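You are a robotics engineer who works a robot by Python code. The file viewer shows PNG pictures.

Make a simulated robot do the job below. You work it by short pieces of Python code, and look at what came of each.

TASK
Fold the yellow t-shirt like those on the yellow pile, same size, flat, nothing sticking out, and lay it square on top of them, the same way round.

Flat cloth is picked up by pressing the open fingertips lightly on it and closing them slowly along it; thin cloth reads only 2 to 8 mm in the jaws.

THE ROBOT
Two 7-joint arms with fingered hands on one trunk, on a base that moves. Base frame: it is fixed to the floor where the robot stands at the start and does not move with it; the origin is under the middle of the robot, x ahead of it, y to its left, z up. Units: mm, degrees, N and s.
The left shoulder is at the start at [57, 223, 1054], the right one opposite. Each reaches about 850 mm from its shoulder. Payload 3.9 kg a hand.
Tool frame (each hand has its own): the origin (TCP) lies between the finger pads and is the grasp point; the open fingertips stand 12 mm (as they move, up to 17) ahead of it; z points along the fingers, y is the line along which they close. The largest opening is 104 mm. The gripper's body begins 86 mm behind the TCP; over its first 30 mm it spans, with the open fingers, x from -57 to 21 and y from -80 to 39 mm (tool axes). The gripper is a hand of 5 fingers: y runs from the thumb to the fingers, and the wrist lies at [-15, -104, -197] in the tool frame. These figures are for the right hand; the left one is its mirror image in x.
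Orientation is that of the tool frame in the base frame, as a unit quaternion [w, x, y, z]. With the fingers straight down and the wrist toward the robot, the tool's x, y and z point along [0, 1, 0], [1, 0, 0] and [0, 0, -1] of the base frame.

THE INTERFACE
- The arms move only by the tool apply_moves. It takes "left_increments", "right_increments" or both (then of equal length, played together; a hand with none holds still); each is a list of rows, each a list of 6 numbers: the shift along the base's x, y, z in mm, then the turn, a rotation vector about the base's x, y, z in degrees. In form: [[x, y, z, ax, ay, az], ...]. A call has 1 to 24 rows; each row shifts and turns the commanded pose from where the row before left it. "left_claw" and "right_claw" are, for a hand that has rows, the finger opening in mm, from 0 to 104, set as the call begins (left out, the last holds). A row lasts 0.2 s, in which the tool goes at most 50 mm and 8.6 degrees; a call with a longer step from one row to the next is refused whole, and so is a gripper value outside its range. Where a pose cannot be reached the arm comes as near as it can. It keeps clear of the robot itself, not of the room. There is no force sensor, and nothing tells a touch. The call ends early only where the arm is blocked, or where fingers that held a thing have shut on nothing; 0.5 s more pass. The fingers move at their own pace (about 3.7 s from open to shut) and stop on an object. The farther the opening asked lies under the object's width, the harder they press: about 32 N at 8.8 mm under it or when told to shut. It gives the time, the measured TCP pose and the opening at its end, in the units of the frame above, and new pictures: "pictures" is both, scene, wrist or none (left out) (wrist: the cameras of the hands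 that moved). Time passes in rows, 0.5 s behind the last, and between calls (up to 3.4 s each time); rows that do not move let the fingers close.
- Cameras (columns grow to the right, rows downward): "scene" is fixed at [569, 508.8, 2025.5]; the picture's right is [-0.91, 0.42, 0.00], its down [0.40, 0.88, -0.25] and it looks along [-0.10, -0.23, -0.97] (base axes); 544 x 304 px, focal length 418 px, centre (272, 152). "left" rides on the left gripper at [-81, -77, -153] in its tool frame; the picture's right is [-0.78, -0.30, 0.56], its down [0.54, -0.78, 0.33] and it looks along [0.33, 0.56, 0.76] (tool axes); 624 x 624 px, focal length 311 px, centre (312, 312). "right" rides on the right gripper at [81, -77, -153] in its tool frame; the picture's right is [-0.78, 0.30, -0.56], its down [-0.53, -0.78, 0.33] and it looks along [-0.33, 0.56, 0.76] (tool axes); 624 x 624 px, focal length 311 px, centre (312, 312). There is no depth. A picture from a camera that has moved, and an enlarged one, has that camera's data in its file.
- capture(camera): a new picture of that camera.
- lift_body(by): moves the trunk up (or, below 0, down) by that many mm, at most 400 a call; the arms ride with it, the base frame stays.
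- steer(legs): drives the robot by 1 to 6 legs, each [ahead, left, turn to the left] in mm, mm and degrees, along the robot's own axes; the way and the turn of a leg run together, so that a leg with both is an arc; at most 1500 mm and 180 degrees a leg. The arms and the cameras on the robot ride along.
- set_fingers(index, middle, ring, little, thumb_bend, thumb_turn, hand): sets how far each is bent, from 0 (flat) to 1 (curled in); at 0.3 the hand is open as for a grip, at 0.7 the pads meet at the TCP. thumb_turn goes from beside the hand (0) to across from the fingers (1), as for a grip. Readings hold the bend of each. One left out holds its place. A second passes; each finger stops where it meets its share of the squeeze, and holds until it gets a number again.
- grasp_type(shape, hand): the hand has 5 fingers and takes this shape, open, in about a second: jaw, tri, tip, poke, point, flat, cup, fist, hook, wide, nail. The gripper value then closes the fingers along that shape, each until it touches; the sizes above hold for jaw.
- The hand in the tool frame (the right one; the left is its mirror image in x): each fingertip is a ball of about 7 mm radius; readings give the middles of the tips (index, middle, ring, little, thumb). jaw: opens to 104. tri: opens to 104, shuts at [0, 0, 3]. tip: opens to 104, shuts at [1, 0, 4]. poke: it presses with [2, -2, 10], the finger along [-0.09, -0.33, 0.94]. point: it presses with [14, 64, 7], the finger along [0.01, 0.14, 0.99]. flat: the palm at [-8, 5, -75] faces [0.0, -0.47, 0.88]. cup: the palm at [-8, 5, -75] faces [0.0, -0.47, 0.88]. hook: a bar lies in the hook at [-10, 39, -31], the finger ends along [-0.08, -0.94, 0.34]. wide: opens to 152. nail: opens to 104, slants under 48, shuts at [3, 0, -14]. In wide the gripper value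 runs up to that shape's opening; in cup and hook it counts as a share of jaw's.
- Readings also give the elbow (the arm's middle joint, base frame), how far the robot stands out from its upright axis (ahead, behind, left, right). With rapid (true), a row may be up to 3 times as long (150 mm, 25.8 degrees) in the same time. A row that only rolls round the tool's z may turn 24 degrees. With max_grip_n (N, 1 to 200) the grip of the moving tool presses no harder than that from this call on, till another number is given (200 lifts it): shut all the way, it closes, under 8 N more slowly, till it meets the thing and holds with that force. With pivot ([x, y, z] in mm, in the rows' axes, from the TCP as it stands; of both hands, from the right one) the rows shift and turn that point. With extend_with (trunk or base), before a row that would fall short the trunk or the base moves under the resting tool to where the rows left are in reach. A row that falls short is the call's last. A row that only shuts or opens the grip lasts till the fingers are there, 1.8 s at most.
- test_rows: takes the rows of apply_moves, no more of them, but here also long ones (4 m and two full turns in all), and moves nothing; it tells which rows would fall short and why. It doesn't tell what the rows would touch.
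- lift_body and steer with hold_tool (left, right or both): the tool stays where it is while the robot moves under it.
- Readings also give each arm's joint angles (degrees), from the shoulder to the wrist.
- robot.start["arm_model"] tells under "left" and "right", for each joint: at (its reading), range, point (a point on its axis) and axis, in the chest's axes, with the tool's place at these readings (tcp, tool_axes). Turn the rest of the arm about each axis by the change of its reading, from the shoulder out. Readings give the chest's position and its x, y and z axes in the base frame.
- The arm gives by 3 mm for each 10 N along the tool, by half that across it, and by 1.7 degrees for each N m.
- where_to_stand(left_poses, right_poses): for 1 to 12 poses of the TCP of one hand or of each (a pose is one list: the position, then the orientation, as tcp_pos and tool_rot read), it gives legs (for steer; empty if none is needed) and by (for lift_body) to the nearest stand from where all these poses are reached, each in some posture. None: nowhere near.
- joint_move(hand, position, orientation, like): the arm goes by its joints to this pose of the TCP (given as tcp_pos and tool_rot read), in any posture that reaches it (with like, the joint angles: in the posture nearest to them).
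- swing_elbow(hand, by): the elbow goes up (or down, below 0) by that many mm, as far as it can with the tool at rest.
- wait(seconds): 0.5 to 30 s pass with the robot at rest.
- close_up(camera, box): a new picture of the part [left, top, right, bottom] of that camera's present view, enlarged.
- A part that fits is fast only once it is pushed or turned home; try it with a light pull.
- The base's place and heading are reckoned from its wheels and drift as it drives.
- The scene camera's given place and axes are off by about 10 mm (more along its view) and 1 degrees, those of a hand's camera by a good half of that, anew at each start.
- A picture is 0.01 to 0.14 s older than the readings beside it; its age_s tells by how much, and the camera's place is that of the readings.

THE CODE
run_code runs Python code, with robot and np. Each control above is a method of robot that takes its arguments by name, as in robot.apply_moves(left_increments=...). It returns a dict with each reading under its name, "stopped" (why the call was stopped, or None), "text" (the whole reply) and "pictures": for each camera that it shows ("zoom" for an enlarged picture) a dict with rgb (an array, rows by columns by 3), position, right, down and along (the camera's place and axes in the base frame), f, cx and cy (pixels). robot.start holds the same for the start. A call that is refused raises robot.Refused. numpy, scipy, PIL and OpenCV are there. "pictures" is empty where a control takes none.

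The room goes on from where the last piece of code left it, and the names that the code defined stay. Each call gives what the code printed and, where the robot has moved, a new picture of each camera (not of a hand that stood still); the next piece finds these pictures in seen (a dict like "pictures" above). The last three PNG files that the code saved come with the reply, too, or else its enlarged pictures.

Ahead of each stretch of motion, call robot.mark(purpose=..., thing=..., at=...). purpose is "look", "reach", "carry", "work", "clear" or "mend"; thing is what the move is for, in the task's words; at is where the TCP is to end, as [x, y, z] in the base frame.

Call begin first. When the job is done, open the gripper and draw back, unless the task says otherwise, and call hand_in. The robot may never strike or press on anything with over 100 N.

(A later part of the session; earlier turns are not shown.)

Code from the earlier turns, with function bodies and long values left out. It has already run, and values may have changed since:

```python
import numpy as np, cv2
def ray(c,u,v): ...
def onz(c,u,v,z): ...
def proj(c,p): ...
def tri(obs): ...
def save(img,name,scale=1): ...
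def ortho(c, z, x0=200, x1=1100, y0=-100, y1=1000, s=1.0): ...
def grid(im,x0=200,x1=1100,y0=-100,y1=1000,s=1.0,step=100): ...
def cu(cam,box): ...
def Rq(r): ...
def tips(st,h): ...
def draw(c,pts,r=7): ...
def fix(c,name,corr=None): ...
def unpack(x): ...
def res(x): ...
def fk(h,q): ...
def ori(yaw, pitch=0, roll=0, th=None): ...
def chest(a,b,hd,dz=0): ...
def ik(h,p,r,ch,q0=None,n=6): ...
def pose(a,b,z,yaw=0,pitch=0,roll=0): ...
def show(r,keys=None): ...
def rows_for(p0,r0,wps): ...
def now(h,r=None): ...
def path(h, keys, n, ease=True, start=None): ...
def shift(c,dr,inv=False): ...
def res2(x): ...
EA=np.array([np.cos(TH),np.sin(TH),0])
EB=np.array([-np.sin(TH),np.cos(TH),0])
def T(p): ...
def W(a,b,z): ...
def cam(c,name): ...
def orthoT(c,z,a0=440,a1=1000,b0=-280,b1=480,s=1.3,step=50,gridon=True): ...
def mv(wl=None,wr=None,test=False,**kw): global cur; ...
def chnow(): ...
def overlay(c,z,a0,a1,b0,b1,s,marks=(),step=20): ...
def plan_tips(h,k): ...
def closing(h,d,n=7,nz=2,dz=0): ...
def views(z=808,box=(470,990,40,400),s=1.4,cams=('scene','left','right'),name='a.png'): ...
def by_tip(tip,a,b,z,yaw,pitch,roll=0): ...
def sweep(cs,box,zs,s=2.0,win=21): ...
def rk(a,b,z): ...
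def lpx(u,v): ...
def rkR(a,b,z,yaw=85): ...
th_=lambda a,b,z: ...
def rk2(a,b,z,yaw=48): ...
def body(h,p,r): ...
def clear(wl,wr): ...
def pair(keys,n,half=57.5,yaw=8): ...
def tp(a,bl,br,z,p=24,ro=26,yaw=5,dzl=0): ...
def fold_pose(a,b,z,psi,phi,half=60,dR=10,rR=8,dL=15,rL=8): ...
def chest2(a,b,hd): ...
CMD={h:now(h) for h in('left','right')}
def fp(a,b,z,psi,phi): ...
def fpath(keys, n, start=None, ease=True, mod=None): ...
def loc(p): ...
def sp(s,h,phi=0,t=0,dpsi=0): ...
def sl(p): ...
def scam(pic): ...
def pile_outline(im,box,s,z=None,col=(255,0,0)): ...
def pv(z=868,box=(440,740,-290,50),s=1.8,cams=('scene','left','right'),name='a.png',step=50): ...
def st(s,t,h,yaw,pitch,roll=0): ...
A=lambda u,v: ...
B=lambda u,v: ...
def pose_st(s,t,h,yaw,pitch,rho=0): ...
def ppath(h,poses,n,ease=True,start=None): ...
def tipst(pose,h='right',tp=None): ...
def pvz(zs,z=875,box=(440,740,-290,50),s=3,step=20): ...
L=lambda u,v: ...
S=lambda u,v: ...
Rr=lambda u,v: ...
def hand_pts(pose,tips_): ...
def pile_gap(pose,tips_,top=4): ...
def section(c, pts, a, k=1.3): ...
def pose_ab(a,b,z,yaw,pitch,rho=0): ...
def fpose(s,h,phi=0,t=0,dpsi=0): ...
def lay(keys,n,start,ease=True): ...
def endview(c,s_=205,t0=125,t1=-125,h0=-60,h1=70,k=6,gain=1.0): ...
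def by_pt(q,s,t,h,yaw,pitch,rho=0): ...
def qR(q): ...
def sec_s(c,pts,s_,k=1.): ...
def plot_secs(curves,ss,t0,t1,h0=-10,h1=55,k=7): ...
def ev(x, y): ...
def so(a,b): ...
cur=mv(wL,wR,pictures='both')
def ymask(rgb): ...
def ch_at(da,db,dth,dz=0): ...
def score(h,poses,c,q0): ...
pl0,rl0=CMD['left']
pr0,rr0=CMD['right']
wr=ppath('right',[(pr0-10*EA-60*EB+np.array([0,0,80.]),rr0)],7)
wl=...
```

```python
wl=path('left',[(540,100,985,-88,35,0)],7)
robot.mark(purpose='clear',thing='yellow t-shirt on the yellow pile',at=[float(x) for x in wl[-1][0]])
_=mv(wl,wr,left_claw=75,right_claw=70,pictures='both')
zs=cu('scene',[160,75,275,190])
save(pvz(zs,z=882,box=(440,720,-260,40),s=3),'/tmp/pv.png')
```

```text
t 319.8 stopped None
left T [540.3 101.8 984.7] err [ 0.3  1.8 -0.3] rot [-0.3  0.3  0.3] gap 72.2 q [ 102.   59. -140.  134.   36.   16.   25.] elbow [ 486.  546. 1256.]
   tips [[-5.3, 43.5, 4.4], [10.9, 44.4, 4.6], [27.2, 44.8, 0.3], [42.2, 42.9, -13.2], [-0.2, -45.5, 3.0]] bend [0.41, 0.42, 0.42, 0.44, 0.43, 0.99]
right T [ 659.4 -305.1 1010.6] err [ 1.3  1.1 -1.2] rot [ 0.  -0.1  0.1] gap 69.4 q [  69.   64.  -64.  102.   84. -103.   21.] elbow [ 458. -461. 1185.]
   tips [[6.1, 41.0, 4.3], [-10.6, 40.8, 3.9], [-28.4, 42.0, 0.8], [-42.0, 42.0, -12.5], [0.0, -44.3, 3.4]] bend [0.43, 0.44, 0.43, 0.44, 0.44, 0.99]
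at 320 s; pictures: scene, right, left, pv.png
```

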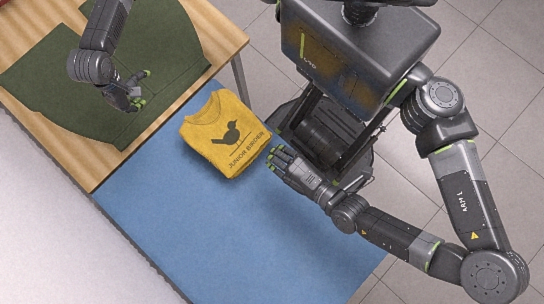

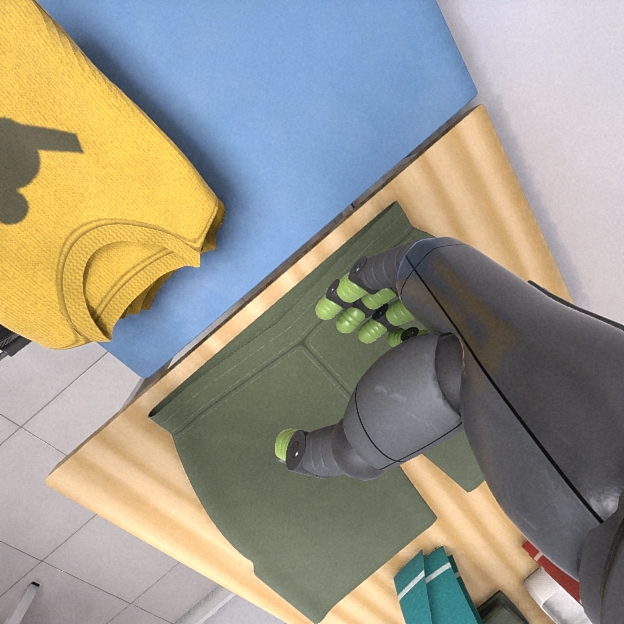

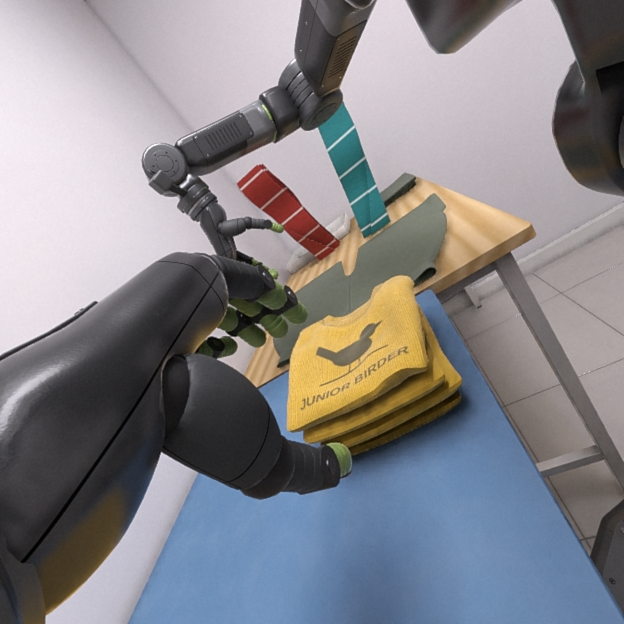

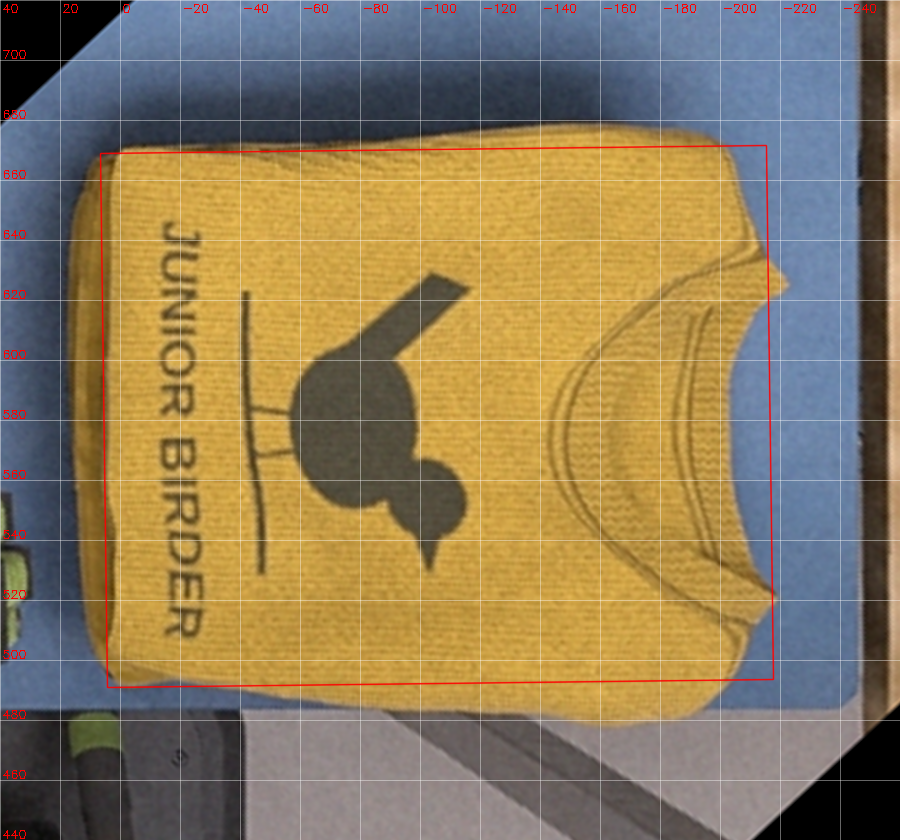

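```python
zl=cu('left',[270,260,480,470])
save(zl['rgb'],'/tmp/zl.png')
```

```text
at 320 s; pictures: zl.png
```

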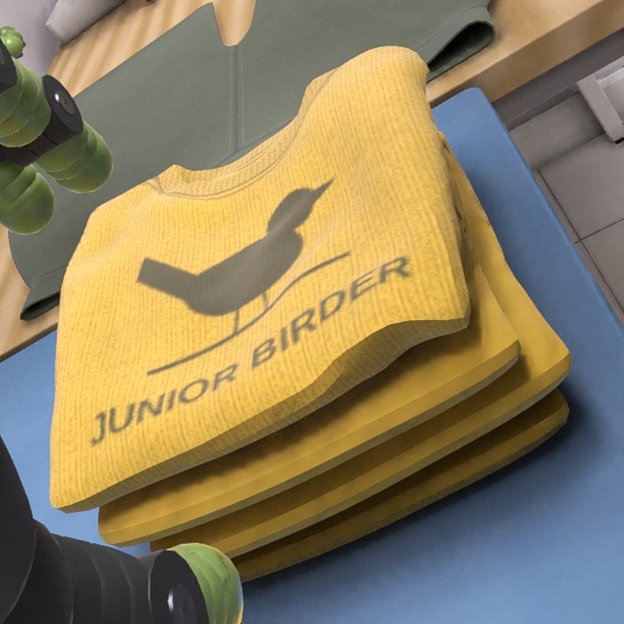

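Request:
hand_in()

```text
Handed in.
```

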